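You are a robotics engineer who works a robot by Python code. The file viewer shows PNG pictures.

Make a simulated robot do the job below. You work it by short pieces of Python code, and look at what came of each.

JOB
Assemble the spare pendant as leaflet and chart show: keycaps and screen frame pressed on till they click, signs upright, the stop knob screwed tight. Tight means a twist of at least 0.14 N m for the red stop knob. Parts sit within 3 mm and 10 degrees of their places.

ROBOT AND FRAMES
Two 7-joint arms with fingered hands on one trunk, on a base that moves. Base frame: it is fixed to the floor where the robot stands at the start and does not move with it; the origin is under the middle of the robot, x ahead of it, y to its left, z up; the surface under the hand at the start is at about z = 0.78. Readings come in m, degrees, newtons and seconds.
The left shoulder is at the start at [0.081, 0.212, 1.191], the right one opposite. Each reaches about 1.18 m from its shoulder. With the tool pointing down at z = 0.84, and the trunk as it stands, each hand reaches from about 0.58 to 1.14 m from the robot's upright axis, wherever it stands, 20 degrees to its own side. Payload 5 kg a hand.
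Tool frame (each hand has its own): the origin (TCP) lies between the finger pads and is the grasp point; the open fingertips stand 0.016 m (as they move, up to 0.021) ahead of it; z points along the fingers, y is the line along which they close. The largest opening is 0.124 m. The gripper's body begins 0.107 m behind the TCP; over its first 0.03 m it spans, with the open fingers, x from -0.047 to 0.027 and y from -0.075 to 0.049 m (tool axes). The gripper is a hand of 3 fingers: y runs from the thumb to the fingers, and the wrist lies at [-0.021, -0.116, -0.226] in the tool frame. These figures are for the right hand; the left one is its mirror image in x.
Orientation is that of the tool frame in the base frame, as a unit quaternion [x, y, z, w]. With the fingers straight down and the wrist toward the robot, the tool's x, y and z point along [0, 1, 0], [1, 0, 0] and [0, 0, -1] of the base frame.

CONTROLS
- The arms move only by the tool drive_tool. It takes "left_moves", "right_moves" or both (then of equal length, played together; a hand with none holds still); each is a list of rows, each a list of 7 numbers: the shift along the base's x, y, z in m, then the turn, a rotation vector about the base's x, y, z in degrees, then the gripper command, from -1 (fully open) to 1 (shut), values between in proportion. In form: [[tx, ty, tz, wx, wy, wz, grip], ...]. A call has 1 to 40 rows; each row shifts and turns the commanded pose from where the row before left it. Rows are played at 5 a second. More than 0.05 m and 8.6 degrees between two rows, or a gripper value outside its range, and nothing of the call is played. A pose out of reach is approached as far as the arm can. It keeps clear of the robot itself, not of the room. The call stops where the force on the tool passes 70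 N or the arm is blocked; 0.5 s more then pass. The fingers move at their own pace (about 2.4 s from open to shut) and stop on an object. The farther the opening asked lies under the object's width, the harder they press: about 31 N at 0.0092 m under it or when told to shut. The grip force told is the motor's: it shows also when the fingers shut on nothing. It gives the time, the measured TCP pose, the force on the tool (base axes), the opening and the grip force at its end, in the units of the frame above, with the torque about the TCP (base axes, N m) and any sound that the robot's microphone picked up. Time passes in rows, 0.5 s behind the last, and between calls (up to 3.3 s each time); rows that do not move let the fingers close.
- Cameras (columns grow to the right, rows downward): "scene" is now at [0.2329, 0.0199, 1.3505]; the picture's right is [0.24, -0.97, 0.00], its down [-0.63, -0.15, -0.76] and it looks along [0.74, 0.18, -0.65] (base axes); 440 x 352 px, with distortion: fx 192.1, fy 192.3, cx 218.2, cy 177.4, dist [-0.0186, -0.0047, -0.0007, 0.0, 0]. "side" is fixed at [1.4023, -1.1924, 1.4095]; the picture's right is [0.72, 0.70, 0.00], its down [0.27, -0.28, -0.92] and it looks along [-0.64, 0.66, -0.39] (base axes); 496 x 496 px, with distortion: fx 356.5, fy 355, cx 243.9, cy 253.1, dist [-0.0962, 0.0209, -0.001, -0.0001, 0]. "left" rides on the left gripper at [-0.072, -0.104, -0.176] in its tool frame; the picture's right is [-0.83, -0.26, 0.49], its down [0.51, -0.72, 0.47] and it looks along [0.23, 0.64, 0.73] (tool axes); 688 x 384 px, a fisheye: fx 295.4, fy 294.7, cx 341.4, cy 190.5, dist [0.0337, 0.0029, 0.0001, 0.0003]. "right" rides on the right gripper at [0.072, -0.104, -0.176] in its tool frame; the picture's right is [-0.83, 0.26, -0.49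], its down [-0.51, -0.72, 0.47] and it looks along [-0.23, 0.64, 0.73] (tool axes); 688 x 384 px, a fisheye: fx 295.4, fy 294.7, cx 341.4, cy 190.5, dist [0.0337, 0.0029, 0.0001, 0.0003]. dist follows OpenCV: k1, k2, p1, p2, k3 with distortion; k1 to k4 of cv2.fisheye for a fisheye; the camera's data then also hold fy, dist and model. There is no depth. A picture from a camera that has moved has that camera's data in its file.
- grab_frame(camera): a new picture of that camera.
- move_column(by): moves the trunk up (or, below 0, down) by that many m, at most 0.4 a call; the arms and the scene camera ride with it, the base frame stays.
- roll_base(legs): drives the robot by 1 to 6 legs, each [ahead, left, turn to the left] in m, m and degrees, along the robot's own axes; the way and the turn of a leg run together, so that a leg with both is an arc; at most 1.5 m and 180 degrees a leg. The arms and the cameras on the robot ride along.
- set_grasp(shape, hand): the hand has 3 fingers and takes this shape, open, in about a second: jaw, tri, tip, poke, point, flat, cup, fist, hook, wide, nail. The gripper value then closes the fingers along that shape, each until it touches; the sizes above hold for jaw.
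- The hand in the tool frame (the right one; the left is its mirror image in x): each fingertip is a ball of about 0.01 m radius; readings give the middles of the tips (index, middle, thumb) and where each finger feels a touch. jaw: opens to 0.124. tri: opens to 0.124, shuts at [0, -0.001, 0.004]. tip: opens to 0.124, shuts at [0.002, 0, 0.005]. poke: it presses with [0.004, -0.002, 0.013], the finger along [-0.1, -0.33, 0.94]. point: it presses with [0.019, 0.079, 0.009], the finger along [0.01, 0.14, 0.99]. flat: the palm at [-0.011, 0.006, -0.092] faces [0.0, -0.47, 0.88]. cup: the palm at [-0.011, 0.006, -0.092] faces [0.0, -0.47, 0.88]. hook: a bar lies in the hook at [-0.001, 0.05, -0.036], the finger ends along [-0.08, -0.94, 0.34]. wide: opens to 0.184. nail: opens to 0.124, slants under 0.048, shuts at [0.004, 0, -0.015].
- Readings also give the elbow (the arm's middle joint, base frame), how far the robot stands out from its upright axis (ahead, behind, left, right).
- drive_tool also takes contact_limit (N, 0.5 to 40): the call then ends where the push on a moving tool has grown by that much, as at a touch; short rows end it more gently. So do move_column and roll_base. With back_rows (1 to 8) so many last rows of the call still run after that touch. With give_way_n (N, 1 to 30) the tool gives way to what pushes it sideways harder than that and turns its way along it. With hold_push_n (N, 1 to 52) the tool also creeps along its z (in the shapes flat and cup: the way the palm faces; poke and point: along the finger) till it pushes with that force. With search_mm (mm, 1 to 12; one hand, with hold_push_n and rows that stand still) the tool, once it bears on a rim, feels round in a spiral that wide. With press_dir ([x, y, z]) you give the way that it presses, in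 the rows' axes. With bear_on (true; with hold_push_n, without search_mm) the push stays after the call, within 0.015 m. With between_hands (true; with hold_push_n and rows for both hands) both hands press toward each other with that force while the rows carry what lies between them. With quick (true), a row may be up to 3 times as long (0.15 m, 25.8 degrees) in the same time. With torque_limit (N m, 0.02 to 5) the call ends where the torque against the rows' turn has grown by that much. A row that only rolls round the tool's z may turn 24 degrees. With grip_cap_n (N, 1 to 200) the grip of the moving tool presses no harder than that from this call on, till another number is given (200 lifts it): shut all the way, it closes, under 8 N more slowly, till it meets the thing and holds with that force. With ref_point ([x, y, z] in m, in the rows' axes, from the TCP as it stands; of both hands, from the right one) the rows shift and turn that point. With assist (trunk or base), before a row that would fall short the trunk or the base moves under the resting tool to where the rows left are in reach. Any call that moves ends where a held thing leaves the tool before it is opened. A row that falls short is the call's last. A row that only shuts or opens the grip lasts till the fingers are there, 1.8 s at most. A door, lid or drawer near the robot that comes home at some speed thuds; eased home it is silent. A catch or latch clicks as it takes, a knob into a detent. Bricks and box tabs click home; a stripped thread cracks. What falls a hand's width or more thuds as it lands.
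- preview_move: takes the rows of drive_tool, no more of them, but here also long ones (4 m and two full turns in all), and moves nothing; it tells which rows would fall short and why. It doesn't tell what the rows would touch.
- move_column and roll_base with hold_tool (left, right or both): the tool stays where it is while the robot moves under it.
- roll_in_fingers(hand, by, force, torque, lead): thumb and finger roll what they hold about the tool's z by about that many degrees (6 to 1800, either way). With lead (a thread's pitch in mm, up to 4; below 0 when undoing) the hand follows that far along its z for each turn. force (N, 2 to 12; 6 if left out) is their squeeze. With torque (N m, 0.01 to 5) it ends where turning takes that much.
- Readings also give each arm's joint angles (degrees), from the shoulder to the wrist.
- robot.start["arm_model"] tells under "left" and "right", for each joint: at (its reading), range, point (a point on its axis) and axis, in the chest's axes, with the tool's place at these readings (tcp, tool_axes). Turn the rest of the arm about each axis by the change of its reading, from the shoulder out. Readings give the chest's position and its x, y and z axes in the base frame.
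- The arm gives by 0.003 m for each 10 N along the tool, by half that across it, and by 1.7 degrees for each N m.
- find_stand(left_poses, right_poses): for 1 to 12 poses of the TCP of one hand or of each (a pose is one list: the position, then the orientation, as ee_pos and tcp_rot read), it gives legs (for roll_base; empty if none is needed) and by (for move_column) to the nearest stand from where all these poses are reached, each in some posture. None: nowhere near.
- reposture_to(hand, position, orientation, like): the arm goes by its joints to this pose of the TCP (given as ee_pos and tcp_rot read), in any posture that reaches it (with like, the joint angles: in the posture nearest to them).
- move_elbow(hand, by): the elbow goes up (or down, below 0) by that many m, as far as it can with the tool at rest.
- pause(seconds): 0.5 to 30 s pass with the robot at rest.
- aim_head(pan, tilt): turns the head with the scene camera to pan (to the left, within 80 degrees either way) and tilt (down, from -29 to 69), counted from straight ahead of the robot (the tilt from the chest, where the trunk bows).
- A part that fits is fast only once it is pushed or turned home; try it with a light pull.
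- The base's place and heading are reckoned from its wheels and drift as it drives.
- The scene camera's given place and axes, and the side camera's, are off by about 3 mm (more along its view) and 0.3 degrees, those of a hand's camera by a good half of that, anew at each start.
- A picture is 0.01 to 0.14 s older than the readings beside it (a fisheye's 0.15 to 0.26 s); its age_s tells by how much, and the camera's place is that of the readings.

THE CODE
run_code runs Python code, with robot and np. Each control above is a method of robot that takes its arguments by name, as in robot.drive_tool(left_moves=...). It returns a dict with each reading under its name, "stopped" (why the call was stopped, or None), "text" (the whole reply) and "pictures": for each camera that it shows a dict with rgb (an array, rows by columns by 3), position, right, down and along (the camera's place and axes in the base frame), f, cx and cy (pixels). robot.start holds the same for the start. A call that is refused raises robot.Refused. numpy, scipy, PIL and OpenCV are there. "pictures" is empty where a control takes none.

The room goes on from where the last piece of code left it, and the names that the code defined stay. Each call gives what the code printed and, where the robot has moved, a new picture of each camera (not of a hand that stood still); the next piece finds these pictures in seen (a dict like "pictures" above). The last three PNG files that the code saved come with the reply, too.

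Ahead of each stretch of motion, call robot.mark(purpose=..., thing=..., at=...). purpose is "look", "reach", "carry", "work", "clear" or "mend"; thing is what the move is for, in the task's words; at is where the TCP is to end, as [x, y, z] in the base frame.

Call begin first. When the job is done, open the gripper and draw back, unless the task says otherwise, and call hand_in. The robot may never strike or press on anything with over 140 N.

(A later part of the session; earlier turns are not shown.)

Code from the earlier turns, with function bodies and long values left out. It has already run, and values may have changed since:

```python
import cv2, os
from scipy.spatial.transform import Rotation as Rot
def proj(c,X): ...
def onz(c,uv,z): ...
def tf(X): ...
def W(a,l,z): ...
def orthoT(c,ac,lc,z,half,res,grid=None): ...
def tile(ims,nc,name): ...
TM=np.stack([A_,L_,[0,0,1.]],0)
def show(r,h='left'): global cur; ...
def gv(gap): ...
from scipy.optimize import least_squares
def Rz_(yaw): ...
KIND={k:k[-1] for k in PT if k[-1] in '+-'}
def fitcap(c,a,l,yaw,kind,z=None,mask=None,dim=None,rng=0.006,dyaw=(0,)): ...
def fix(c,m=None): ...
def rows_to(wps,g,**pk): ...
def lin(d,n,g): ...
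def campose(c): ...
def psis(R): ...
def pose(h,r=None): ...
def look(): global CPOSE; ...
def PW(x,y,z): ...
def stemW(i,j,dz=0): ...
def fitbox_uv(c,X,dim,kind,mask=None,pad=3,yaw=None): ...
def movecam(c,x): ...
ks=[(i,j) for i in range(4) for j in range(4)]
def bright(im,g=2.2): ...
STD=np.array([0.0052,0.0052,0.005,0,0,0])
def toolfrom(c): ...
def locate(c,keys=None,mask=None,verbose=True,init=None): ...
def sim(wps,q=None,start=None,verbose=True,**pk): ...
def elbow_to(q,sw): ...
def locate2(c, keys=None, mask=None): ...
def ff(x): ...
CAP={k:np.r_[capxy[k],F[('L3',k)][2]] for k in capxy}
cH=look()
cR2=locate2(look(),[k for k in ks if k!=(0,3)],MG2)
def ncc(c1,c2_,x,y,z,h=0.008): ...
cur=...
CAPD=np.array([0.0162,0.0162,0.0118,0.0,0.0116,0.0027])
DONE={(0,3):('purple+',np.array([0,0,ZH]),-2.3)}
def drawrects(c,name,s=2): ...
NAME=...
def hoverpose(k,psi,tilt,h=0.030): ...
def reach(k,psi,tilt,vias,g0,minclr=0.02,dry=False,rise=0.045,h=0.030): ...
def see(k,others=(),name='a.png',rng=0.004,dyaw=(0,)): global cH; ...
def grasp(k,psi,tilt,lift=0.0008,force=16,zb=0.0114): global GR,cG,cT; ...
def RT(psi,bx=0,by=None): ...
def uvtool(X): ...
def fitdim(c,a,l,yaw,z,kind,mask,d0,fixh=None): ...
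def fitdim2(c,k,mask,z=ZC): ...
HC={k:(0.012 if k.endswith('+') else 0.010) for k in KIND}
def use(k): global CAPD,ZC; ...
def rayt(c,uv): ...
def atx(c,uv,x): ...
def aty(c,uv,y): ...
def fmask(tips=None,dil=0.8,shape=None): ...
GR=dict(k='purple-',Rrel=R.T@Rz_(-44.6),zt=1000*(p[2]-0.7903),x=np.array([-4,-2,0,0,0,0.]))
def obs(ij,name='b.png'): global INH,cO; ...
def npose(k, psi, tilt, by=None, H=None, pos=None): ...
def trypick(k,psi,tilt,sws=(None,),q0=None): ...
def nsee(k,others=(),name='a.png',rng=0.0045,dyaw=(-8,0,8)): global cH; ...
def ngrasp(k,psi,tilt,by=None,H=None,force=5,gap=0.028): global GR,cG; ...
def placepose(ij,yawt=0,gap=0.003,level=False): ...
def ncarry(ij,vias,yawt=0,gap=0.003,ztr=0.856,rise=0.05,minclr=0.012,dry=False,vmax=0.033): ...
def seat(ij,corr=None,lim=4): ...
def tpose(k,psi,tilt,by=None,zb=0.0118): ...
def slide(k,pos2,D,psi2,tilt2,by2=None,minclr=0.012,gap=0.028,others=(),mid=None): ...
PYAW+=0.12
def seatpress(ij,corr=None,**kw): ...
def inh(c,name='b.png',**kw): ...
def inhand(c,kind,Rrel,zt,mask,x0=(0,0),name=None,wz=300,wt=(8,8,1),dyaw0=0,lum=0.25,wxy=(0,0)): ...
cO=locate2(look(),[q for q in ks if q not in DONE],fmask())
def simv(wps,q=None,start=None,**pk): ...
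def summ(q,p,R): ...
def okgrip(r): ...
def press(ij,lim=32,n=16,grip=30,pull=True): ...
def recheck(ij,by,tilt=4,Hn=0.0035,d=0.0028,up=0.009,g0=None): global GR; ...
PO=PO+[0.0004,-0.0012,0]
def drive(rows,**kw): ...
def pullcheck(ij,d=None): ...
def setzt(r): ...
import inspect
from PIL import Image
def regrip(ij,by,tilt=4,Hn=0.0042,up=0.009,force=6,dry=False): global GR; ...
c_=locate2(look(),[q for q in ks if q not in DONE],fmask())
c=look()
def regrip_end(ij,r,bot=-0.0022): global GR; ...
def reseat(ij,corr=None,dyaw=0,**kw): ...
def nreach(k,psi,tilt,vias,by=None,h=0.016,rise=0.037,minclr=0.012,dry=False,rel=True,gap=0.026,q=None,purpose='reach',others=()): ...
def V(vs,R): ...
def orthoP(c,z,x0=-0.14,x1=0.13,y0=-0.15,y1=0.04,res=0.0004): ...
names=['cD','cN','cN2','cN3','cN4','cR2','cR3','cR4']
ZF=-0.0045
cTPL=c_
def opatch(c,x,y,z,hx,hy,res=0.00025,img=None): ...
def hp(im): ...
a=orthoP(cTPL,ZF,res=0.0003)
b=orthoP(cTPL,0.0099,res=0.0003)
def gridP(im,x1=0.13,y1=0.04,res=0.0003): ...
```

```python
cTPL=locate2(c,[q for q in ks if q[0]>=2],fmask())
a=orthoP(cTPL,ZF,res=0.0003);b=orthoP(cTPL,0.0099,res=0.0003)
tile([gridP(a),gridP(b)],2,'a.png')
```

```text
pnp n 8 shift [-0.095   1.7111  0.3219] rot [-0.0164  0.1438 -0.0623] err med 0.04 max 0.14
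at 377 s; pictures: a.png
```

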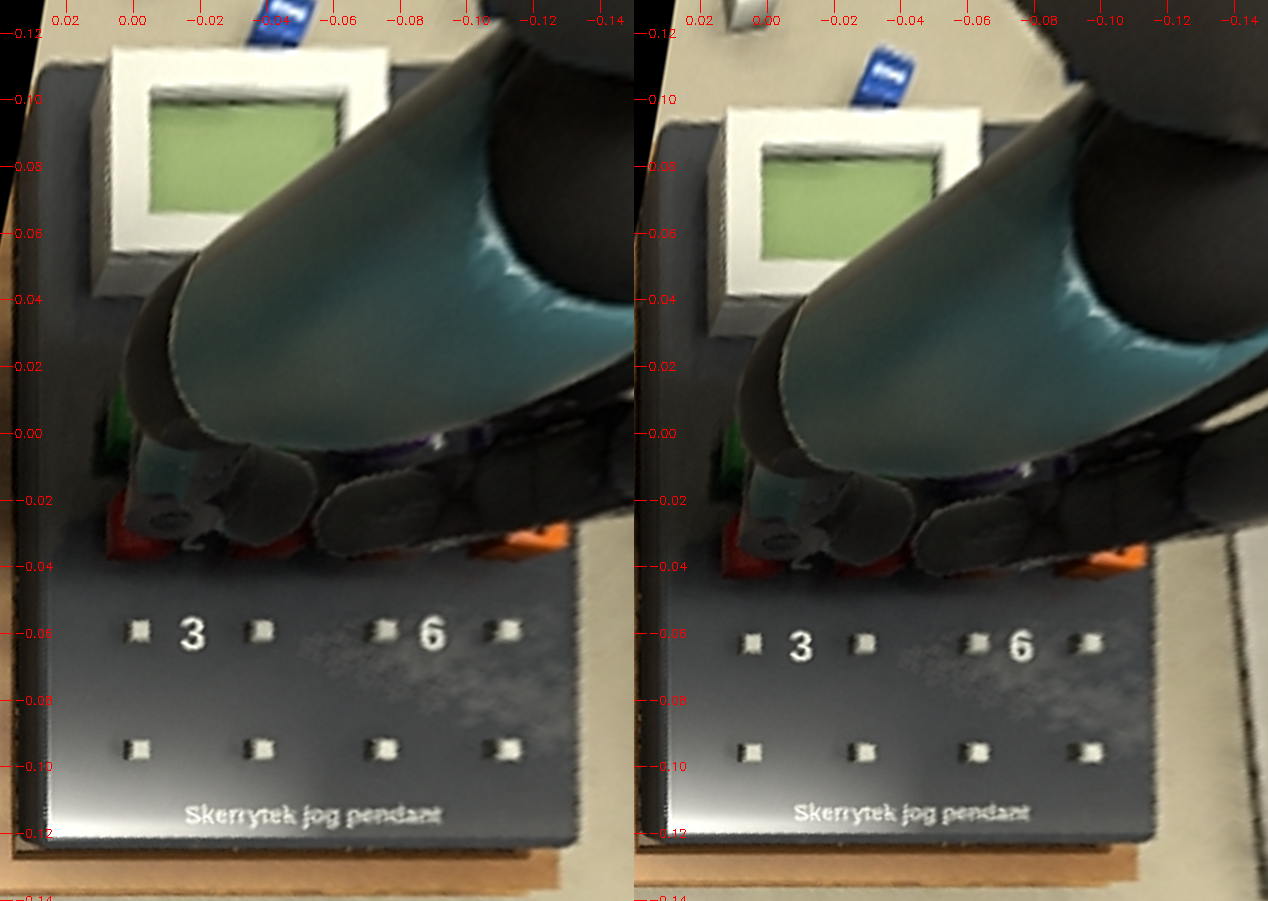

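```python
PATCH=[(-0.1145,-0.024,ZF,0.0045,0.011,0.15),(-0.1145,-0.043,ZF,0.0045,0.010,0.15),(-0.1145,-0.063,ZF,0.0045,0.010,0.15),(-0.1145,-0.083,ZF,0.0045,0.011,0.15),
       (-0.060,-0.018,ZF,0.0065,0.0055,0.15),(-0.060,-0.090,ZF,0.0065,0.0055,0.15),
       (0.052,0.0015,0.0099,0.005,0.005,0.3),(0.0975,0.0125,0.0099,0.004,0.004,0.4)]
MG=0.004
def hpc(c,x,y,z,hx,hy): 
    n=20;return hp(opatch(c,x,y,z,hx+n*0.00025,hy+n*0.00025))[n:-n,n:-n]
TPL=[hpc(cTPL,*p_[:5]) for p_ in PATCH]
def matchp(c,i,mask=None):
    x,y,z,hx,hy,sg=PATCH[i]
    m=opatch(c,x,y,z,hx,hy,img=(np.zeros((384,688),np.uint8) if mask is None else mask.astype(np.uint8)))
    if m.mean()>0.05: return None
    S_=cv2.matchTemplate(hpc(c,x,y,z,hx+MG,hy+MG),TPL[i],cv2.TM_CCOEFF_NORMED);_,mx,_,(j,k)=cv2.minMaxLoc(S_)
    if mx<0.72 or not(0<j<S_.shape[1]-1 and 0<k<S_.shape[0]-1): return None
    f=lambda a,b,c_:0.5*(a-c_)/(a-2*b+c_)
    dx=(k+f(*S_[k-1:k+2,j])-16)*0.00025;dy=(j+f(*S_[k,j-1:j+2])-16)*0.00025
    return PW(x,y,z),proj(c,PW(x+dx,y+dy,z)),sg,mx,(dx,dy)
def pnp2(c,X,UV,SG,sp=1.2,sr=0.15):
    X=np.array(X);UV=np.array(UV);SG=np.array(SG)[:,None]
    s=least_squares(lambda x:np.r_[((proj(movecam(c,x),X)-UV)/SG).ravel(),x[:3]/sp,x[3:]/sr],np.zeros(6),loss='soft_l1')
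    c2=movecam(c,s.x);return c2,s.x,np.linalg.norm(proj(c2,X)-UV,axis=1)
def locate3(c,keys,mask=None,verbose=True):
    c1=c
    ms=[matchp(c,i,mask) for i in range(len(PATCH))];ms=[m for m in ms if m]
    if len(ms)>=2: c1,_,_=pnp2(c,[m[0] for m in ms],[m[1] for m in ms],[m[2] for m in ms])
    elif keys: c1=locate2(c,keys,mask)
    for it in range(2):
        X=[];UV=[];SG=[];nm=[]
        for k in keys:
            u=proj(c1,stemW(*k))
            if not(8<u[0]<680 and 8<u[1]<376) or (mask is not None and mask[int(u[1]),int(u[0])]): continue
            uv,e=fitbox_uv(c1,stemW(*k),STD,None,mask)
            if uv is not None: X.append(stemW(*k));UV.append(uv);SG.append(0.12);nm.append('%d%d'%k)
        for i in range(len(PATCH)):
            m=matchp(c1,i,mask)
            if m: X.append(m[0]);UV.append(m[1]);SG.append(m[2]);nm.append('p%d'%i)
        c1,xx,er=pnp2(c,X,UV,SG)
    if verbose: print('pnp3 shift',np.round(TM@xx[:3],2),'rot',np.round(TM@xx[3:],2),' '.join('%s:%.2f'%t for t in zip(nm,er)))
    return c1
m=fmask();keys=[q for q in ks if q!=(2,0) and q not in DONE]
c1=locate3(look(),keys,m);print(tf(toolfrom(c1)[0]),tf(toolfrom(cO)[0]))
c2=locate3(look(),[],m);print(tf(toolfrom(c2)[0]))
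print(tf(toolfrom(c_)[0]));c3_=locate3(fix(c_['raw']),[],None);print(tf(toolfrom(c3_)[0]))
c3_=locate2(fix(cR2['raw']),[q for q in ks if q[0]>0],None);print(tf(toolfrom(c3_)[0]));c3_=locate3(fix(cR2['raw']),[],None);print(tf(toolfrom(c3_)[0]))
```

```text
pnp3 shift [0.07 0.29 3.21] rot [-0.02 -0.01  0.12] 23:0.15 30:0.10 31:0.15 32:0.08 33:0.08 p0:0.04 p1:0.18 p2:0.05 p3:0.06
[ 0.5741 -0.1695  0.8279] [ 0.5742 -0.1697  0.8276]
pnp3 shift [ 0.19 -0.07  2.23] rot [-0.11 -0.01  0.09] p0:0.07 p1:0.12 p2:0.03 p3:0.12
[ 0.5741 -0.1702  0.8271]
[ 0.6036 -0.2789  0.8219]
pnp3 shift [ 0.52  0.46 -1.18] rot [ 0.04 -0.01  0.02] p4:0.02 p5:0.03
[ 0.6036 -0.2789  0.8217]
pnp n 11 shift [ 1.4843  0.2218 -0.1228] rot [-0.0245  0.111   0.1581] err med 0.08 max 0.17
[ 0.6318 -0.2758  0.8359]
pnp3 shift [ 0.97  0.04 -0.26] rot [0.02 0.   0.23] p0:0.08 p1:0.11 p2:0.05 p3:0.07 p4:0.08 p5:0.10
[ 0.6317 -0.2757  0.8358]
at 377 s; pictures: none, as the robot has not moved
```

```python
def obs(ij,name='b.png'):
    global cO,INH
    m=fmask()
    cO=locate3(look(),[q for q in ks if q!=ij and q not in DONE],m);p,R=toolfrom(cO)
    x,e,X,Ro=inh(cO,name)
    tgt=stemW(*ij);Rp_=Rz_(PYAW);top=1000*Rp_.T@(X-tgt);bot=1000*Rp_.T@(X-Ro[:,2]*CAPD[2]-tgt)
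    ang=Rot.from_matrix(Rp_.T@Ro).as_euler('xyz',degrees=True)
    print('tcp',tf(p),psis(R),'\n   top',np.round(top,2),'bottom',np.round(bot,2),'ang',np.round(ang,1))
    INH=(top,bot,ang);return top,bot,ang
def press(ij,lim=32,n=16,grip=30):
    p,R=pose('left');k=GR['k']
    robot.mark(purpose='work',thing=NAME[k],at=(p-[0,0,0.001]).tolist())
    r=drive(lin([0,0,-0.0015*n],n,1),grip_cap_n=grip,contact_limit=lim)
    heard=r.get('heard');print('torque table',np.round(TM@np.array(r['left_wrist_torque']),2))
    top,bot,ang=obs(ij)
    if heard and 'snap' in str(heard) and 'pop' not in str(heard):
        DONE[ij]=(k,np.array([0,0,HC[k]-0.0036]),ang[2]);print('SNAPPED',k,cur['left_contact_force']);return True
    print('NO SNAP')
obs((2,0))
seatpress((2,0),(0.9,0.3))
```

```text
pnp3 shift [0.07 0.29 3.2 ] rot [-0.02 -0.01  0.12] 23:0.15 30:0.10 31:0.16 32:0.08 33:0.09 p0:0.05 p1:0.18 p2:0.04 p3:0.06
inhand [ -2.11  -1.58 -10.27  -1.74  -0.27   0.37] e 3.1 touch y -2.6 site y -1.8
tcp [ 0.5741 -0.1695  0.8279] [-88.3488   0.0196  -1.2916] 
   top [ 0.79  0.37 15.04] bottom [0.74 0.49 5.04] ang [ 0.7  0.3 -0.3]
t 379.1 stop: stopped in row 10 (left hand): the force on the tool changed by as much as was asked; the commanded pose now lies on the row's line, as far along as the tool got | tcp [ 0.5726 -0.1707  0.8203] psi -88.4 tilt y 0.0 x -1.2 F [-0.0148 -0.8061  1.3   ] T [0.02, 0.03, -0.01] gap 0.0096 grip 5.0
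   q [ 18.9  96.1 -56.4 121.4 125.2 -19.6 -83.9] sw 130 armclr 0.045 handclr 0.068 tips [[-0.006, 0.0141, -0.0137], [0.0124, -0.0043, -0.0688], [-0.0023, -0.0187, -0.017]]
   >> left_touch : [[-0.0012, 0.0058, -0.0067], None, [-0.0003, -0.0114, -0.0087]]
   >> left joints allow a turn about the tool's z of : [160.0, -80.0]
   >> stopped in row 10 (left hand) : the force on the tool changed by as much as was asked; the commanded pose now lies on the row's line, as far along as the tool got
pnp3 shift [-0.23  2.48 -0.34] rot [0.08 0.07 0.19] 23:0.02 30:0.05 31:0.03 32:0.13 33:0.11 p0:0.08 p1:0.14 p2:0.02 p3:0.04
inhand [ -2.11  -1.21 -10.27  -1.26  -0.51   0.48] e 3.1 touch y -2.8 site y -1.3
tcp [ 0.5729 -0.1692  0.8205] [-88.2624  -0.0942  -1.181 ] 
   top [-0.34  0.32  7.66] bottom [-0.46  0.48 -2.34] ang [0.9 0.6 0.3]
t 381.9 stop: stopped in row 11 (left hand): the force on the tool changed by as much as was asked; the commanded pose now lies on the row's line, as far along as the tool got | tcp [ 0.5734 -0.17    0.8187] psi -88.2 tilt y 0.4 x -1.0 F [ 0.3948 -0.1189  5.6   ] T [0.01, 0.07, 0.05] gap 0.0083 grip 30.2
   q [ 18.9  96.  -56.3 121.3 124.5 -19.2 -83.4] sw 129 armclr 0.045 handclr 0.068 tips [[-0.0066, 0.0128, -0.0141], [0.0114, -0.0037, -0.0704], [-0.0041, -0.017, -0.0163]]
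   >> left_touch : [[-0.0023, 0.0056, -0.006], None, [-0.0009, -0.0105, -0.0071]]
   >> left joints allow a turn about the tool's z of : [160.0, -80.0]
   >> heard : snap
   >> stopped in row 11 (left hand) : the force on the tool changed by as much as was asked; the commanded pose now lies on the row's line, as far along as the tool got
!!!! HEARD snap
torque table [0.04 0.06 0.05]
pnp3 shift [ 0.48 -0.03  1.27] rot [0.07 0.   0.32] 23:0.18 30:0.07 31:0.06 32:0.25 33:0.10 p0:0.04 p1:0.17 p2:0.04 p3:0.13
inhand [ -3.44  -1.38 -10.27  -1.6   -0.24   0.3 ] e 2.0 touch y -2.5 site y -1.1
tcp [ 0.5742 -0.1695  0.8196] [-87.9093   0.3577  -1.0113] 
   top [-0.43  0.11  6.7 ] bottom [-0.42  0.27 -3.3 ] ang [ 0.9 -0.1  0.3]
SNAPPED yellow- [0.4, 0.1, 5.6]
at 382 s; pictures: scene, left, side, b.png
```

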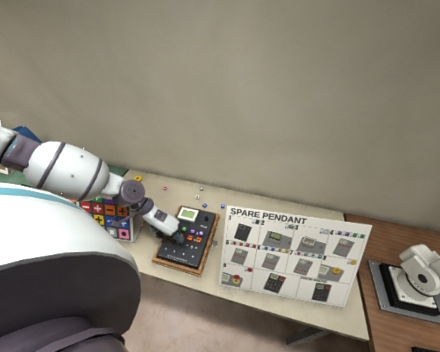

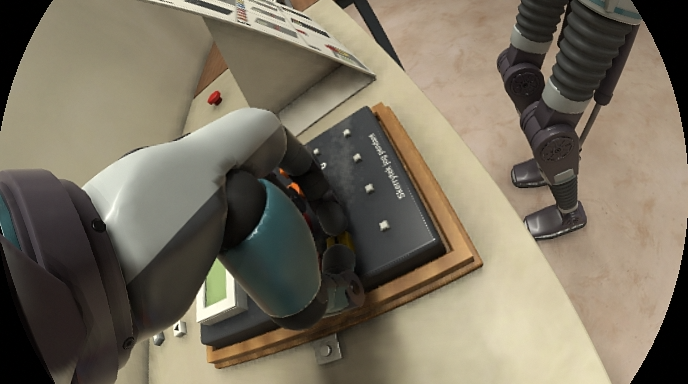

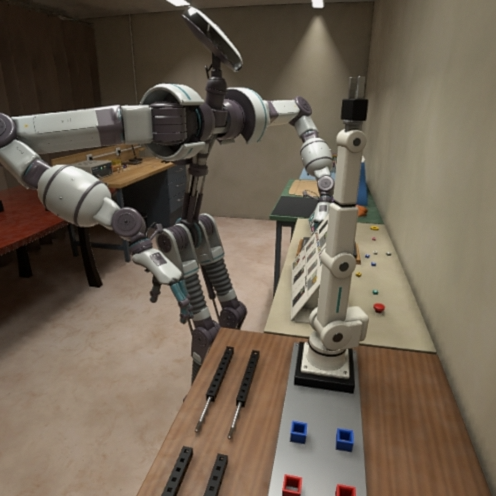

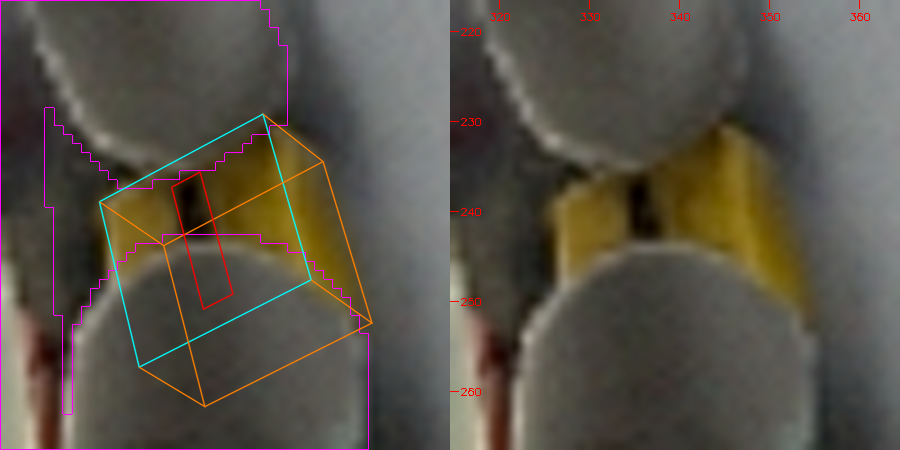

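```python
print(CAP['blue-'],CAP['blue+'],CAP['white'],CAP['gray'])
for tilt in (0,4,8,12):
    print('tilt',tilt);q2,s2=nreach('blue-',-111,tilt,[(W(0.70,-0.215,0.868),RT(-98,tilt*0.6))],dry=True)
```

```text
[  0.7971  -0.2345 -21.2126] [ 0.815  -0.3186  7.0302] [ 0.8348 -0.1845 10.7373] [ 0.8935 -0.1848 26.8497]
tilt 0
rows 11 arm 0.009(chart,row 10) hand 0.047(wall,row 9) jointmargin 20(j4) maxdq 8 min|q6| 19 sw_end 83 qend [ 40.  62. -43.  86. 106. -70. -88.]
rows 2 arm -0.002(chart,row 1) hand 0.047(wall,row 0) jointmargin 45(j6) maxdq 1 min|q6| 69 sw_end 83 qend [ 40.  61. -44.  84. 105. -69. -89.]
tilt 4
rows 11 arm 0.007(chart,row 10) hand 0.058(wall,row 9) jointmargin 20(j4) maxdq 8 min|q6| 19 sw_end 85 qend [ 39.  64. -43.  88. 106. -65. -90.]
rows 2 arm -0.005(chart,row 1) hand 0.058(wall,row 0) jointmargin 49(j6) maxdq 1 min|q6| 65 sw_end 85 qend [ 38.  63. -43.  87. 106. -65. -91.]
tilt 8
rows 11 arm 0.007(chart,row 10) hand 0.070(wall,row 9) jointmargin 20(j4) maxdq 7 min|q6| 19 sw_end 87 qend [ 37.  66. -43.  90. 107. -61. -93.]
rows 2 arm -0.005(chart,row 1) hand 0.070(wall,row 0) jointmargin 54(j4) maxdq 1 min|q6| 60 sw_end 87 qend [ 36.  65. -43.  89. 107. -60. -94.]
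tilt 12
rows 11 arm 0.009(chart,row 10) hand 0.072(chart,row 6) jointmargin 20(j4) maxdq 6 min|q6| 19 sw_end 89 qend [ 35.  67. -42.  92. 108. -56. -95.]
rows 2 arm -0.004(chart,row 1) hand 0.081(wall,row 0) jointmargin 52(j4) maxdq 1 min|q6| 56 sw_end 88 qend [ 34.  66. -43.  91. 108. -56. -97.]
at 382 s; pictures: none, as the robot has not moved
```

```python
q0=np.array(cur['left_joint angles'])
for sw in (140,150):
    q,dz=elbow_to(q0,sw);print('sw',sw,'dz',dz,np.round(q))
    q2,s2=nreach('blue-',-111,4,[(W(0.70,-0.215,0.868),RT(-98,2))],dry=True,q=q)
```

```text
sw 140 dz 0.040367305512716944 [ -17.  103.  -26.  121.  155.  -13. -110.]
rows 11 arm 0.040(wall,row 10) hand 0.058(wall,row 9) jointmargin 0(j1) maxdq 11 min|q6| 13 sw_end 136 qend [ -67.  121.   30.   88.  164.  -39. -123.]
rows 2 arm 0.039(wall,row 1) hand 0.058(wall,row 0) jointmargin -3(j1) maxdq 2 min|q6| 39 sw_end 137 qend [ -70.  121.   32.   87.  165.  -39. -124.]
sw 150 dz 0.07107087862018058 [-29. 111. -21. 121.  20.  12.  28.]
rows 11 arm 0.030(wall,row 10) hand 0.058(wall,row 9) jointmargin 6(j1) maxdq 7 min|q6| 13 sw_end 158 qend [-59. 134.   8.  88.  19.  39.  32.]
rows 2 arm 0.030(wall,row 1) hand 0.058(wall,row 0) jointmargin 4(j1) maxdq 1 min|q6| 39 sw_end 158 qend [-62. 135.   9.  87.  19.  39.  31.]
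at 382 s; pictures: none, as the robot has not moved
```

```python
for sw in (132,134,136):
    q,dz=elbow_to(q0,sw);print('sw',sw,'dz %.3f'%dz,np.round(q))
    q2,s2=nreach('blue-',-111,4,[(W(0.70,-0.215,0.868),RT(-98,2))],dry=True,q=q)
    Rp=RT(-90,4);pp=stemW(2,2,0.013)-Rp@np.array([-0.002,-0.002,-0.010])
    q3,s3,_=sim([(s2[0]+[0,0,0.07],s2[1]),(W(0.70,-0.235,0.864),RT(-98,4)),(pp+[0,0,0.03],Rp),(pp,Rp)],q2,s2)
print('--- lift on the way in')
use('blue-');pg,Rg=npose('blue-',-111,4);p0,R0=pose('left')
q1,s1,_=sim([(p0+[0,0,0.037],R0),(W(0.70,-0.215,0.868),RT(-98,2)),(pg+[0,0,0.06],Rg)])
for sw in (95,100,105):
    q,dz=elbow_to(q1,sw);print('sw',sw,'dz %.3f'%dz,np.round(q))
    q2,s2,_=sim([(pg,Rg)],q,s1)
    q3,s3,_=sim([(s2[0]+[0,0,0.07],s2[1]),(W(0.70,-0.235,0.864),RT(-98,4)),(pp+[0,0,0.03],Rp),(pp,Rp)],q2,s2)
```

```text
sw 132 dz 0.011 [  5.  97. -43. 121. 130. -17. -88.]
rows 11 arm -0.012(chart,row 10) hand 0.058(wall,row 9) jointmargin 20(j4) maxdq 11 min|q6| 17 sw_end 76 qend [ 31.  59. -30.  88. 100. -71. -89.]
rows 2 arm -0.023(chart,row 1) hand 0.058(wall,row 0) jointmargin 43(j6) maxdq 1 min|q6| 71 sw_end 76 qend [ 31.  58. -31.  87.  99. -71. -90.]
rows 11 arm -0.014(chart,row 0) hand 0.058(wall,row 0) jointmargin 15(j4) maxdq 10 min|q6| 18 sw_end 119 qend [ -5.  90. -28. 127.  92. -20. -53.]
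sw 134 dz 0.018 [ -3.  99. -37. 121. 135. -16. -92.]
rows 11 arm -0.022(chart,row 10) hand 0.058(wall,row 9) jointmargin 20(j4) maxdq 23 min|q6| 16 sw_end 71 qend [ 28.  56. -24.  88.  96. -75. -88.]
rows 2 arm -0.032(chart,row 1) hand 0.058(wall,row 0) jointmargin 40(j6) maxdq 1 min|q6| 75 sw_end 71 qend [ 28.  55. -24.  87.  95. -75. -89.]
rows 11 arm -0.024(chart,row 0) hand 0.058(wall,row 0) jointmargin 15(j4) maxdq 20 min|q6| 29 sw_end 109 qend [-31.  82.   3. 127.  88. -29. -53.]
sw 136 dz 0.026 [ -9. 100. -32. 121. 141. -15. -97.]
rows 11 arm 0.042(wall,row 10) hand 0.058(wall,row 9) jointmargin -4(j1) maxdq 19 min|q6| 15 sw_end 131 qend [ -71.  118.   37.   88.  156.  -40. -117.]
rows 2 arm 0.041(wall,row 1) hand 0.058(wall,row 0) jointmargin -7(j1) maxdq 1 min|q6| 40 sw_end 132 qend [ -73.  119.   39.   87.  157.  -40. -119.]
rows 11 arm 0.042(wall,row 0) hand 0.058(wall,row 0) jointmargin -5(j1) maxdq 10 min|q6| 3 sw_end 137 qend [-37. 106.  -5. 126. 127.  -3. -81.]
--- lift on the way in
rows 10 arm 0.036(wall,row 9) hand 0.058(wall,row 9) jointmargin 20(j4) maxdq 8 min|q6| 19 sw_end 85 qend [ 40.  67. -42.  92. 107. -67. -87.]
sw 95 dz 0.050 [ 55.  71. -64.  92. 116. -60. -90.]
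rows 4 arm 0.022(chart,row 3) hand 0.058(wall,row 0) jointmargin 48(j5) maxdq 2 min|q6| 57 sw_end 96 qend [ 53.  67. -65.  87. 115. -57. -95.]
rows 11 arm 0.031(chart,row 0) hand 0.058(wall,row 0) jointmargin 15(j4) maxdq 8 min|q6| 20 sw_end 119 qend [ 41.  90. -74. 127.  91. -20. -53.]
sw 100 dz 0.074 [ 66.  72. -77.  92. 120. -56. -92.]
rows 4 arm 0.036(chart,row 3) hand 0.058(wall,row 0) jointmargin 43(j5) maxdq 2 min|q6| 54 sw_end 102 qend [ 62.  69. -78.  87. 121. -54. -97.]
rows 11 arm 0.039(wall,row 1) hand 0.058(wall,row 0) jointmargin 15(j4) maxdq 7 min|q6| 20 sw_end 119 qend [ 55.  90. -88. 127.  91. -20. -52.]
sw 105 dz 0.097 [ 77.  72. -91.  92. 125. -53. -95.]
rows 4 arm 0.040(wall,row 0) hand 0.058(wall,row 0) jointmargin 37(j5) maxdq 2 min|q6| 50 sw_end 108 qend [  73.   69.  -92.   87.  127.  -50. -100.]
rows 11 arm 0.040(wall,row 1) hand 0.058(wall,row 0) jointmargin 15(j4) maxdq 8 min|q6| 20 sw_end 119 qend [  69.   90. -102.  127.   91.  -20.  -52.]
at 382 s; pictures: none, as the robot has not moved
```

```python
def release_rows():
    g0=gv(0.018);fz=cur['left_contact_force'][2]
    pre=[[0,0,-0.0015,0,0,0,1]] if fz<2 else []
    return pre+[[0,0,0,0,0,0,g0],[0,0,0.0015 if pre else 0.001,0,0,0,g0]]
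use('blue-');pg,Rg=npose('blue-',-111,4);p0,R0=pose('left')
wps=[(p0+[0,0,0.037],R0),(W(0.70,-0.215,0.868),RT(-98,2)),(pg+[0,0,0.06],Rg)]
robot.mark(purpose='reach',thing=NAME['blue-'],at=pg.tolist())
rows=rows_to(wps,gv(0.026));rows[0][6]=gv(0.018)
r=drive(release_rows()+rows)
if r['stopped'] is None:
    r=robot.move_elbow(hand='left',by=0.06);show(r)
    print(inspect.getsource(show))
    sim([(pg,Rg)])
```

```text
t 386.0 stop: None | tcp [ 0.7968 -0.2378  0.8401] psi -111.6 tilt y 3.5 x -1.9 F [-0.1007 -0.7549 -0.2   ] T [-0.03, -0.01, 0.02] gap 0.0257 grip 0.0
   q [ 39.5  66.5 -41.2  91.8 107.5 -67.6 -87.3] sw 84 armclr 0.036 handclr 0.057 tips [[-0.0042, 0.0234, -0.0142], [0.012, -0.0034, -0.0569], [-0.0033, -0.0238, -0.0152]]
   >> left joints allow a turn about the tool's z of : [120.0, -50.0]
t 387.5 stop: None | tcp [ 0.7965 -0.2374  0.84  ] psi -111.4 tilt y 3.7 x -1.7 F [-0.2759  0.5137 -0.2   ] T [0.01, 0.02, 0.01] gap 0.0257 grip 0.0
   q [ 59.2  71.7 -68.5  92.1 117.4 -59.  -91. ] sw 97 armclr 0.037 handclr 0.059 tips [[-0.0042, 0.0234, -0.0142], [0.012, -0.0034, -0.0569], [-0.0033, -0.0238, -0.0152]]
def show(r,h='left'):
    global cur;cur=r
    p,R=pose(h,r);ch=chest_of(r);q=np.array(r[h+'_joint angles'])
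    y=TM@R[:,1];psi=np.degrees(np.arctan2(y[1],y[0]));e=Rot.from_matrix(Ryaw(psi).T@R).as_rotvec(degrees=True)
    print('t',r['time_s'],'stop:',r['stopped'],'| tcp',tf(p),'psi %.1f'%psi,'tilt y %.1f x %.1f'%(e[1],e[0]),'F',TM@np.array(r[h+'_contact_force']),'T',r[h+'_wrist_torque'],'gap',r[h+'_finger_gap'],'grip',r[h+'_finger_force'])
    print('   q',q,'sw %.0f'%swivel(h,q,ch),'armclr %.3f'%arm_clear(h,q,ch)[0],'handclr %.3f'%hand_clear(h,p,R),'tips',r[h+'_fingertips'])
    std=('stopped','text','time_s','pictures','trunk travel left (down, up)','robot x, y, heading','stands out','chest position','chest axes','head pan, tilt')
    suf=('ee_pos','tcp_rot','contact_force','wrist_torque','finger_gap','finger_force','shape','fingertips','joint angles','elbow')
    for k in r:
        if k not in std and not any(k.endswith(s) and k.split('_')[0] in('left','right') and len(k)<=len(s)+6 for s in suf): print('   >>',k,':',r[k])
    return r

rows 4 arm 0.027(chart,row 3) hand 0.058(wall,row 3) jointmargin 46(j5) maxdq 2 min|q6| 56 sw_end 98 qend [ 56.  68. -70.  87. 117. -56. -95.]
at 387 s; pictures: scene, left, side
```

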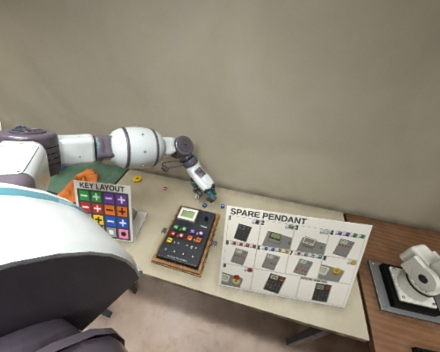

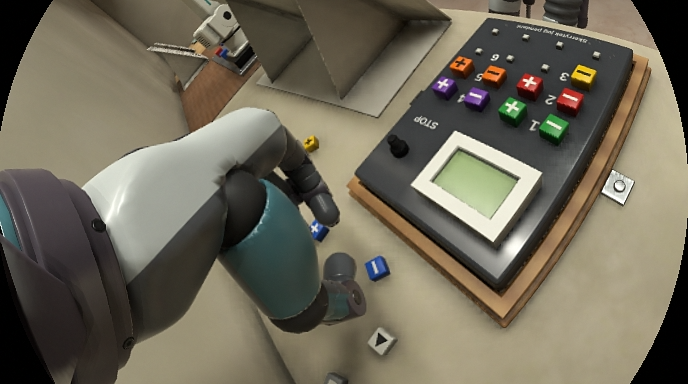

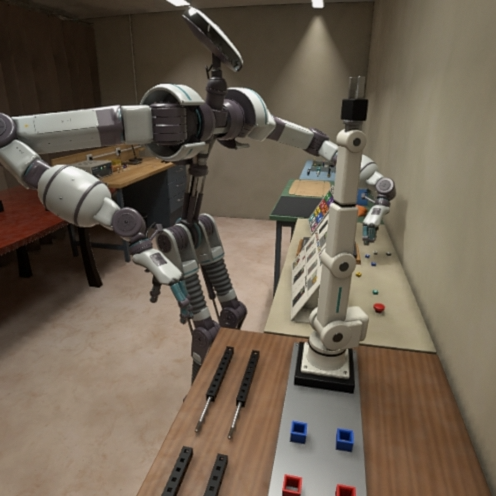

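```python
nsee('blue-',('white',));cAll=cH
Image.fromarray(bright(cAll['rgb'],1.2)[0:384,300:688]).resize((1164,1152),Image.LANCZOS).save('c.png')
```

```text
white [ 0.8336 -0.182   9.4723 11.6713] was [ 0.8348 -0.1845 10.7373] tool [ 11.  -65.1  47.7]
blue- [  0.7957  -0.2323 -22.2303  11.9712] was [  0.7971  -0.2345 -21.2126] tool [-6.1 -4.5 48.4]
at 387 s; pictures: a.png, c.png
```

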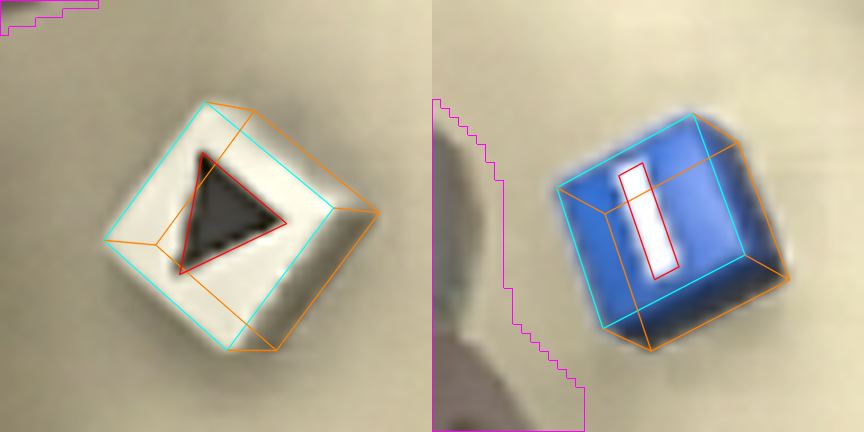

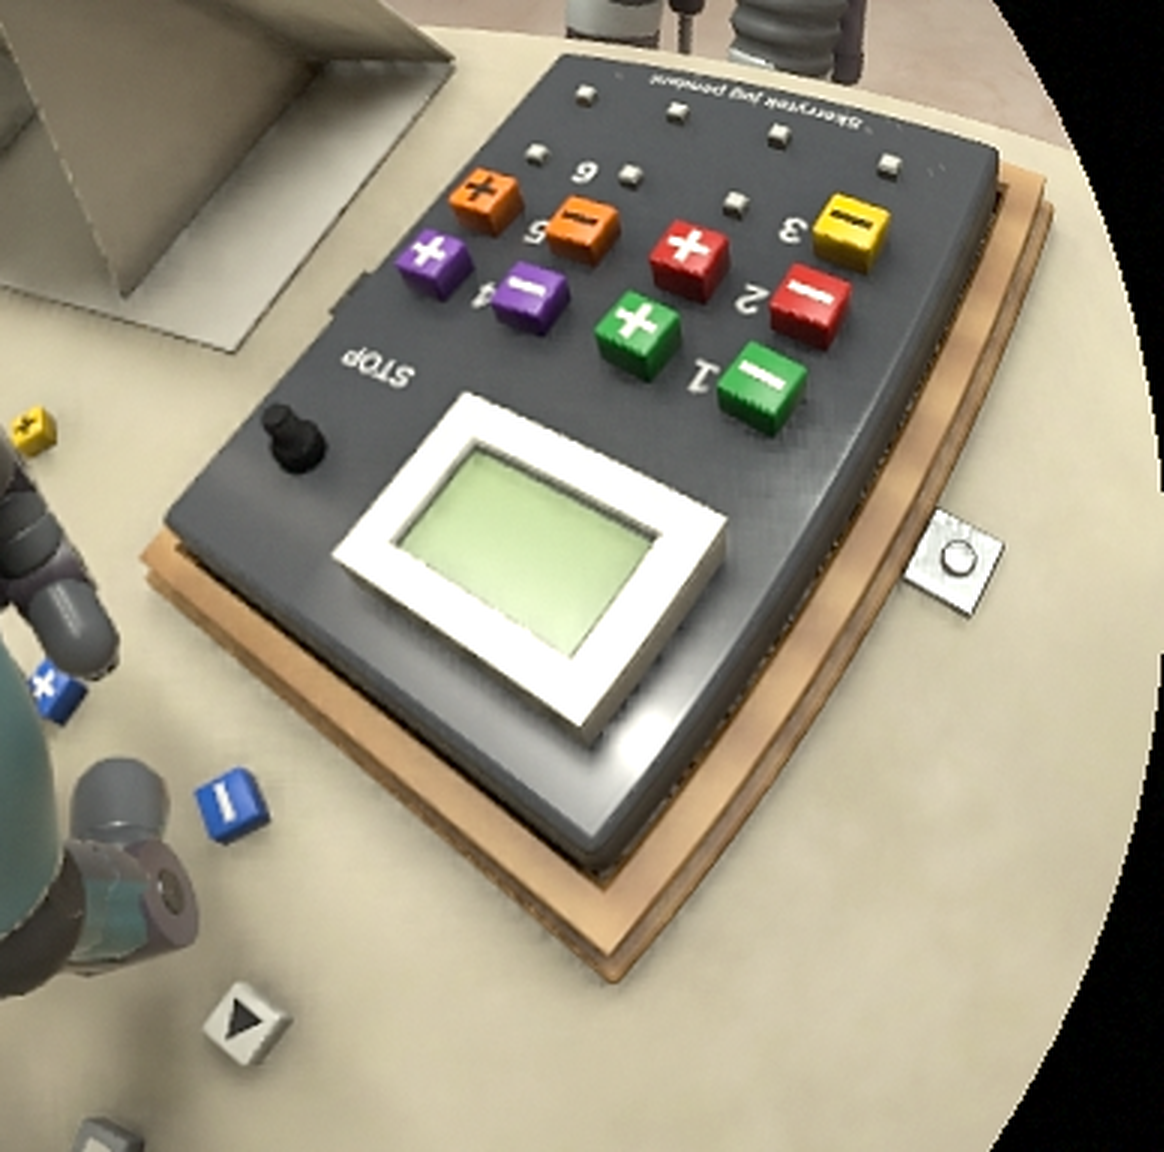

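```python
cAll2=locate3(cAll,[q for q in ks if q not in DONE],fmask())
for kk in ('blue-','white'):
    use(kk);v=fitcap(cAll2,*CAP[kk],KIND[kk],mask=fmask(dil=1.5),rng=0.003,dyaw=(0,));print(kk,np.array(v))
    CAP[kk]=0.5*(CAP[kk]+np.array(v[:3]))
use('blue-');pg,Rg=npose('blue-',-111.5,0);g=gv(0.027)
q,s_,cl=sim([(pg+[0,0,0.014],Rg),(pg,Rg)]);assert cl>0.015
r=drive(rows_to([(pg+[0,0,0.014],Rg)],g,vmax=0.02,ease=1))
r=ngrasp('blue-',-111.5,0)
print(okgrip(r));setzt(r)
```

```text
pnp3 shift [ 1.19 -0.63  0.32] rot [0.1  0.11 0.12] 21:0.03 22:0.12 23:0.04 30:0.13 31:0.11 32:0.01 33:0.13 p1:0.08 p2:0.04 p3:0.16 p4:0.29 p5:0.23 p6:0.67 p7:0.79
blue- [  0.7967  -0.2325 -22.1063  11.9787]
white [ 0.8346 -0.1822  9.5863 11.6344]
rows 4 arm 0.025(wall,row 2) hand 0.047(wall,row 3) jointmargin 46(j5) maxdq 3 min|q6| 59 sw_end 97 qend [ 58.  67. -70.  85. 117. -60. -93.]
t 388.5 stop: None | tcp [ 0.7994 -0.2366  0.793 ] psi -111.4 tilt y 0.1 x -1.5 F [-0.2957  1.4569  0.2   ] T [0.04, 0.01, 0.0] gap 0.0257 grip 0.1
   q [ 57.6  67.2 -69.   85.7 116.7 -61.1 -92.1] sw 97 armclr 0.024 handclr 0.045 tips [[-0.0042, 0.0234, -0.0142], [0.012, -0.0034, -0.0569], [-0.0033, -0.0238, -0.0152]]
   >> left joints allow a turn about the tool's z of : [110.0, -50.0]
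t 391.0 stop: None | tcp [ 0.7959 -0.2364  0.7805] psi -111.2 tilt y 0.1 x -1.4 F [ 1.1679 -0.5798  1.3   ] T [0.01, -0.01, 0.01] gap 0.0099 grip 4.8
   q [ 57.4  66.6 -70.5  84.7 117.2 -60.  -93.4] sw 98 armclr 0.028 handclr 0.049 tips [[-0.0056, 0.0131, -0.0142], [0.0119, -0.0053, -0.062], [-0.003, -0.0188, -0.0171]]
   >> left_mean force : [0.19, -0.16, 0.65]
   >> left_touch : [[-0.0035, 0.0056, -0.0077], None, [-0.0022, -0.0106, -0.0105]]
   >> right_mean force : [0.1, 0.04, -0.21]
   >> left joints allow a turn about the tool's z of : [110.0, -50.0]
expected [ -1.1  -3.2 -10.9]
inhand [ -1.66  -1.67 -10.86   1.47   1.38   1.68] e 7.6 touch y -2.5 site y -1.9
True
zt -10.3
at 391 s; pictures: scene, left, side, b.png
```

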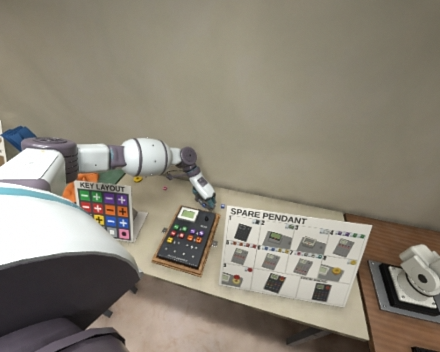

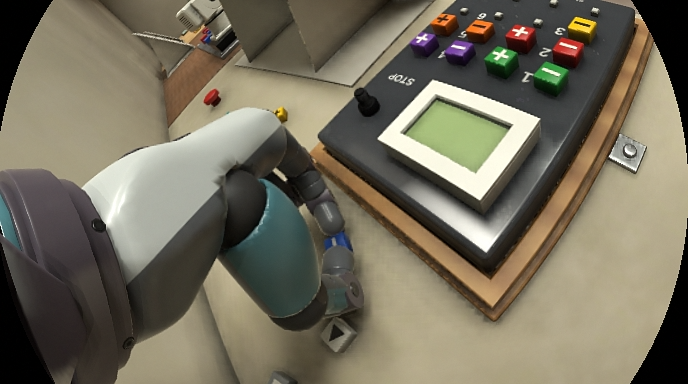

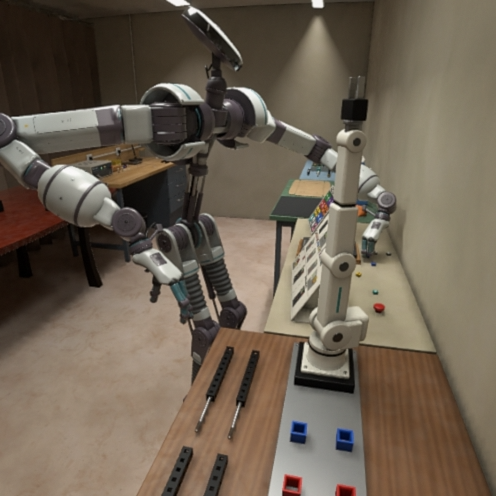

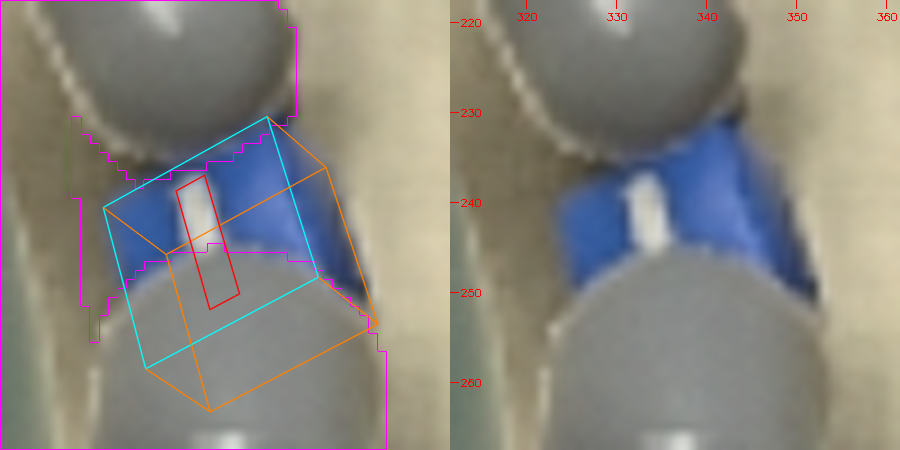

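```python
ncarry((2,2),[(W(0.745,-0.236,0.868),RT(-102,0)),(W(0.66,-0.24,0.864),None)],rise=0.072)
```

```text
rows 13 arm 0.027(wall,row 1) hand 0.049(wall,row 0) jointmargin 17(j4) maxdq 7 min|q6| 24 sw_end 117 qend [ 48.  89. -79. 125.  99. -24. -57.]
[ 0.5732 -0.2421  0.8253] [-90.2957   0.1218  -1.5595]
t 394.2 stop: None | tcp [ 0.5721 -0.2413  0.8258] psi -90.6 tilt y -0.3 x -1.5 F [-0.2213 -0.5666  1.7   ] T [0.01, 0.0, 0.01] gap 0.009 grip 5.0
   q [ 43.2  89.1 -74.6 124.6 100.  -24.4 -57.9] sw 117 armclr 0.084 handclr 0.068 tips [[-0.0056, 0.0131, -0.0142], [0.012, -0.0045, -0.0682], [-0.0028, -0.0178, -0.0163]]
   >> left_touch : [[-0.0009, 0.0057, -0.0055], None, [-0.0006, -0.0111, -0.0074]]
   >> left joints allow a turn about the tool's z of : [180.0, -10.0]
pnp3 shift [-0.34  0.54  1.2 ] rot [-0.03  0.06  0.3 ] 30:0.04 31:0.05 32:0.05 33:0.07 p0:0.12 p1:0.14 p2:0.11 p3:0.09
inhand [ -2.41  -1.57 -10.3    1.59   0.23   0.05] e 2.7 touch y -2.7 site y -1.3
tcp [ 0.5737 -0.2408  0.8263] [-90.3311  -0.2273  -1.5401] 
   top [-0.19  1.19 13.43] bottom [-0.21  1.21  3.43] ang [0.1 0.1 0.1]
at 394 s; pictures: scene, left, side, b.png
```

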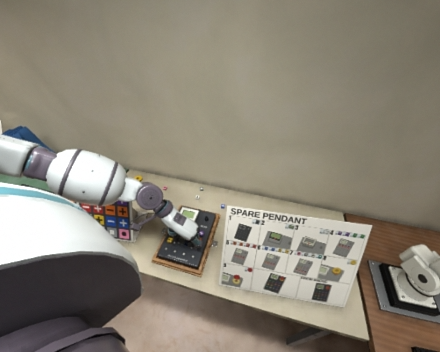

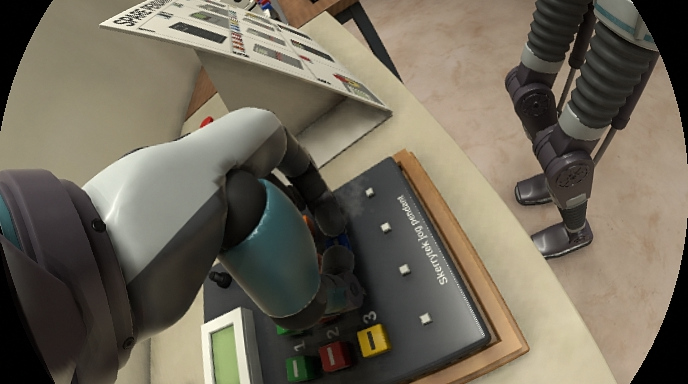

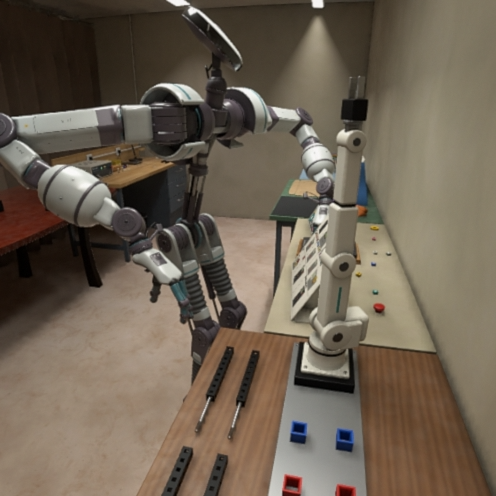

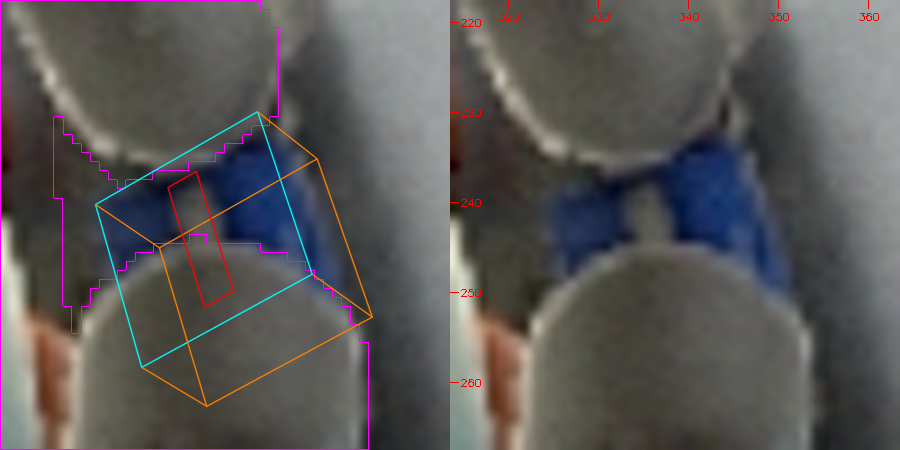

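```python
GR['zt']=-9.5;top,bot,ang=obs((2,2))
seatpress((2,2),(0.5*(top[0]+bot[0])+0.2,0.5*(top[1]+bot[1])-0.05))
```

```text
pnp3 shift [-0.34  0.54  1.2 ] rot [-0.02  0.06  0.3 ] 30:0.04 31:0.05 32:0.04 33:0.07 p0:0.12 p1:0.13 p2:0.11 p3:0.08
inhand [-2.05 -1.63 -9.5   1.08  0.38  0.07] e 2.6 touch y -2.7 site y -1.3
tcp [ 0.5737 -0.2408  0.8263] [-90.3308  -0.2288  -1.5396] 
   top [ 0.17  1.23 12.63] bottom [0.18 1.25 2.63] ang [ 0.1 -0.  -0.4]
t 395.6 stop: stopped in row 4 (left hand): the force on the tool changed by as much as was asked; the commanded pose now lies on the row's line, as far along as the tool got | tcp [ 0.573  -0.2414  0.8247] psi -90.6 tilt y -0.3 x -1.2 F [-0.8391 -0.4311  1.3   ] T [0.01, -0.03, 0.03] gap 0.0091 grip 5.2
   q [ 43.2  89.1 -74.6 124.7  99.6 -24.4 -57.5] sw 117 armclr 0.084 handclr 0.069 tips [[-0.0056, 0.0131, -0.0142], [0.012, -0.0045, -0.0682], [-0.0028, -0.0178, -0.0163]]
   >> left_touch : [[-0.0015, 0.0061, -0.0056], None, [-0.0016, -0.0101, -0.0063]]
   >> left joints allow a turn about the tool's z of : [180.0, -10.0]
   >> stopped in row 4 (left hand) : the force on the tool changed by as much as was asked; the commanded pose now lies on the row's line, as far along as the tool got
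pnp3 shift [-0.1   0.92  0.59] rot [-0.03  0.03  0.19] 30:0.05 31:0.04 32:0.09 33:0.03 p0:0.06 p1:0.11 p2:0.14 p3:0.12
inhand [-1.74 -1.34 -9.5   2.63  0.28  0.01] e 2.6 touch y -2.0 site y -1.3
tcp [ 0.5737 -0.2419  0.8254] [-90.4989  -0.2663  -1.5255] 
   top [ 0.45 -0.11 11.75] bottom [ 0.44 -0.1   1.75] ang [0.  0.1 0.9]
NOT SEATED
at 396 s; pictures: scene, side, b.png
```

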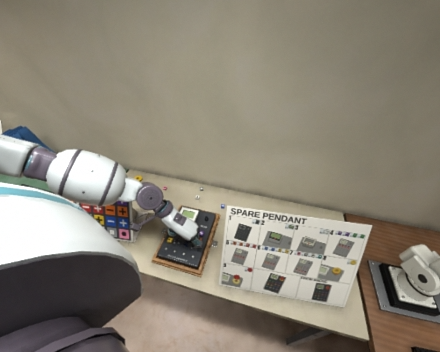

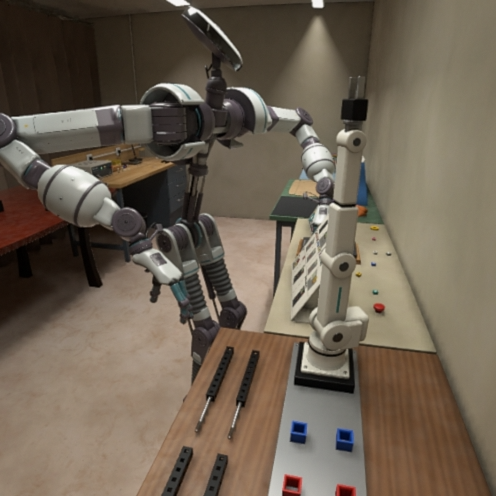

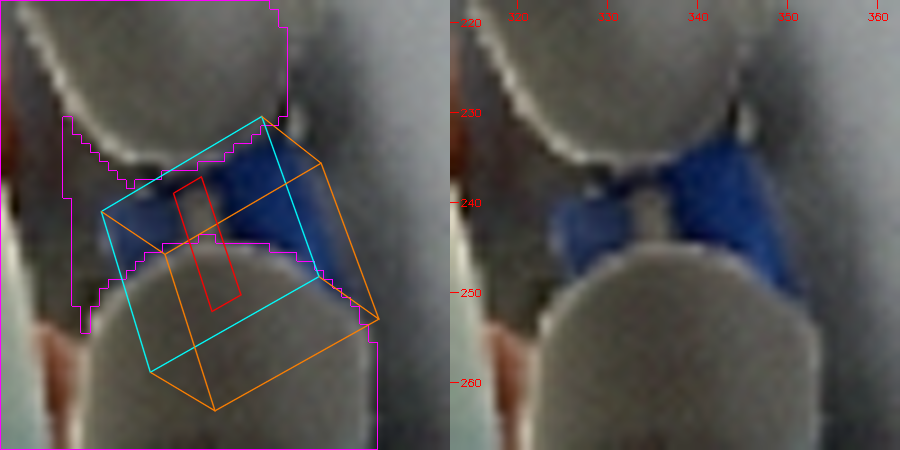

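```python
for z in (-8.6,-8.0):
    GR['zt']=z;obs((2,2))
Image.fromarray(bright(cO['rgb'],2.2)[200:290,300:380]).resize((960,1080),Image.LANCZOS).save('a.png')
```

```text
pnp3 shift [-0.1   0.92  0.6 ] rot [-0.03  0.04  0.19] 30:0.05 31:0.04 32:0.09 33:0.02 p0:0.06 p1:0.11 p2:0.14 p3:0.12
inhand [-1.29 -1.5  -8.6   0.18  0.45  0.16] e 2.5 touch y -2.0 site y -1.3
tcp [ 0.5737 -0.2419  0.8254] [-90.4957  -0.2677  -1.5237] 
   top [ 0.91  0.03 10.85] bottom [0.92 0.06 0.85] ang [ 0.2 -0.1 -1.5]
pnp3 shift [-0.09  0.93  0.6 ] rot [-0.03  0.04  0.19] 30:0.05 31:0.04 32:0.09 33:0.03 p0:0.07 p1:0.11 p2:0.14 p3:0.13
inhand [-0.95 -1.48 -8.   -0.73  0.42  0.14] e 2.6 touch y -2.0 site y -1.3
tcp [ 0.5737 -0.2419  0.8254] [-90.5007  -0.2684  -1.525 ] 
   top [ 1.24 -0.02 10.25] bottom [1.25 0.01 0.25] ang [ 0.2 -0.  -2.4]
at 396 s; pictures: b.png, a.png
```

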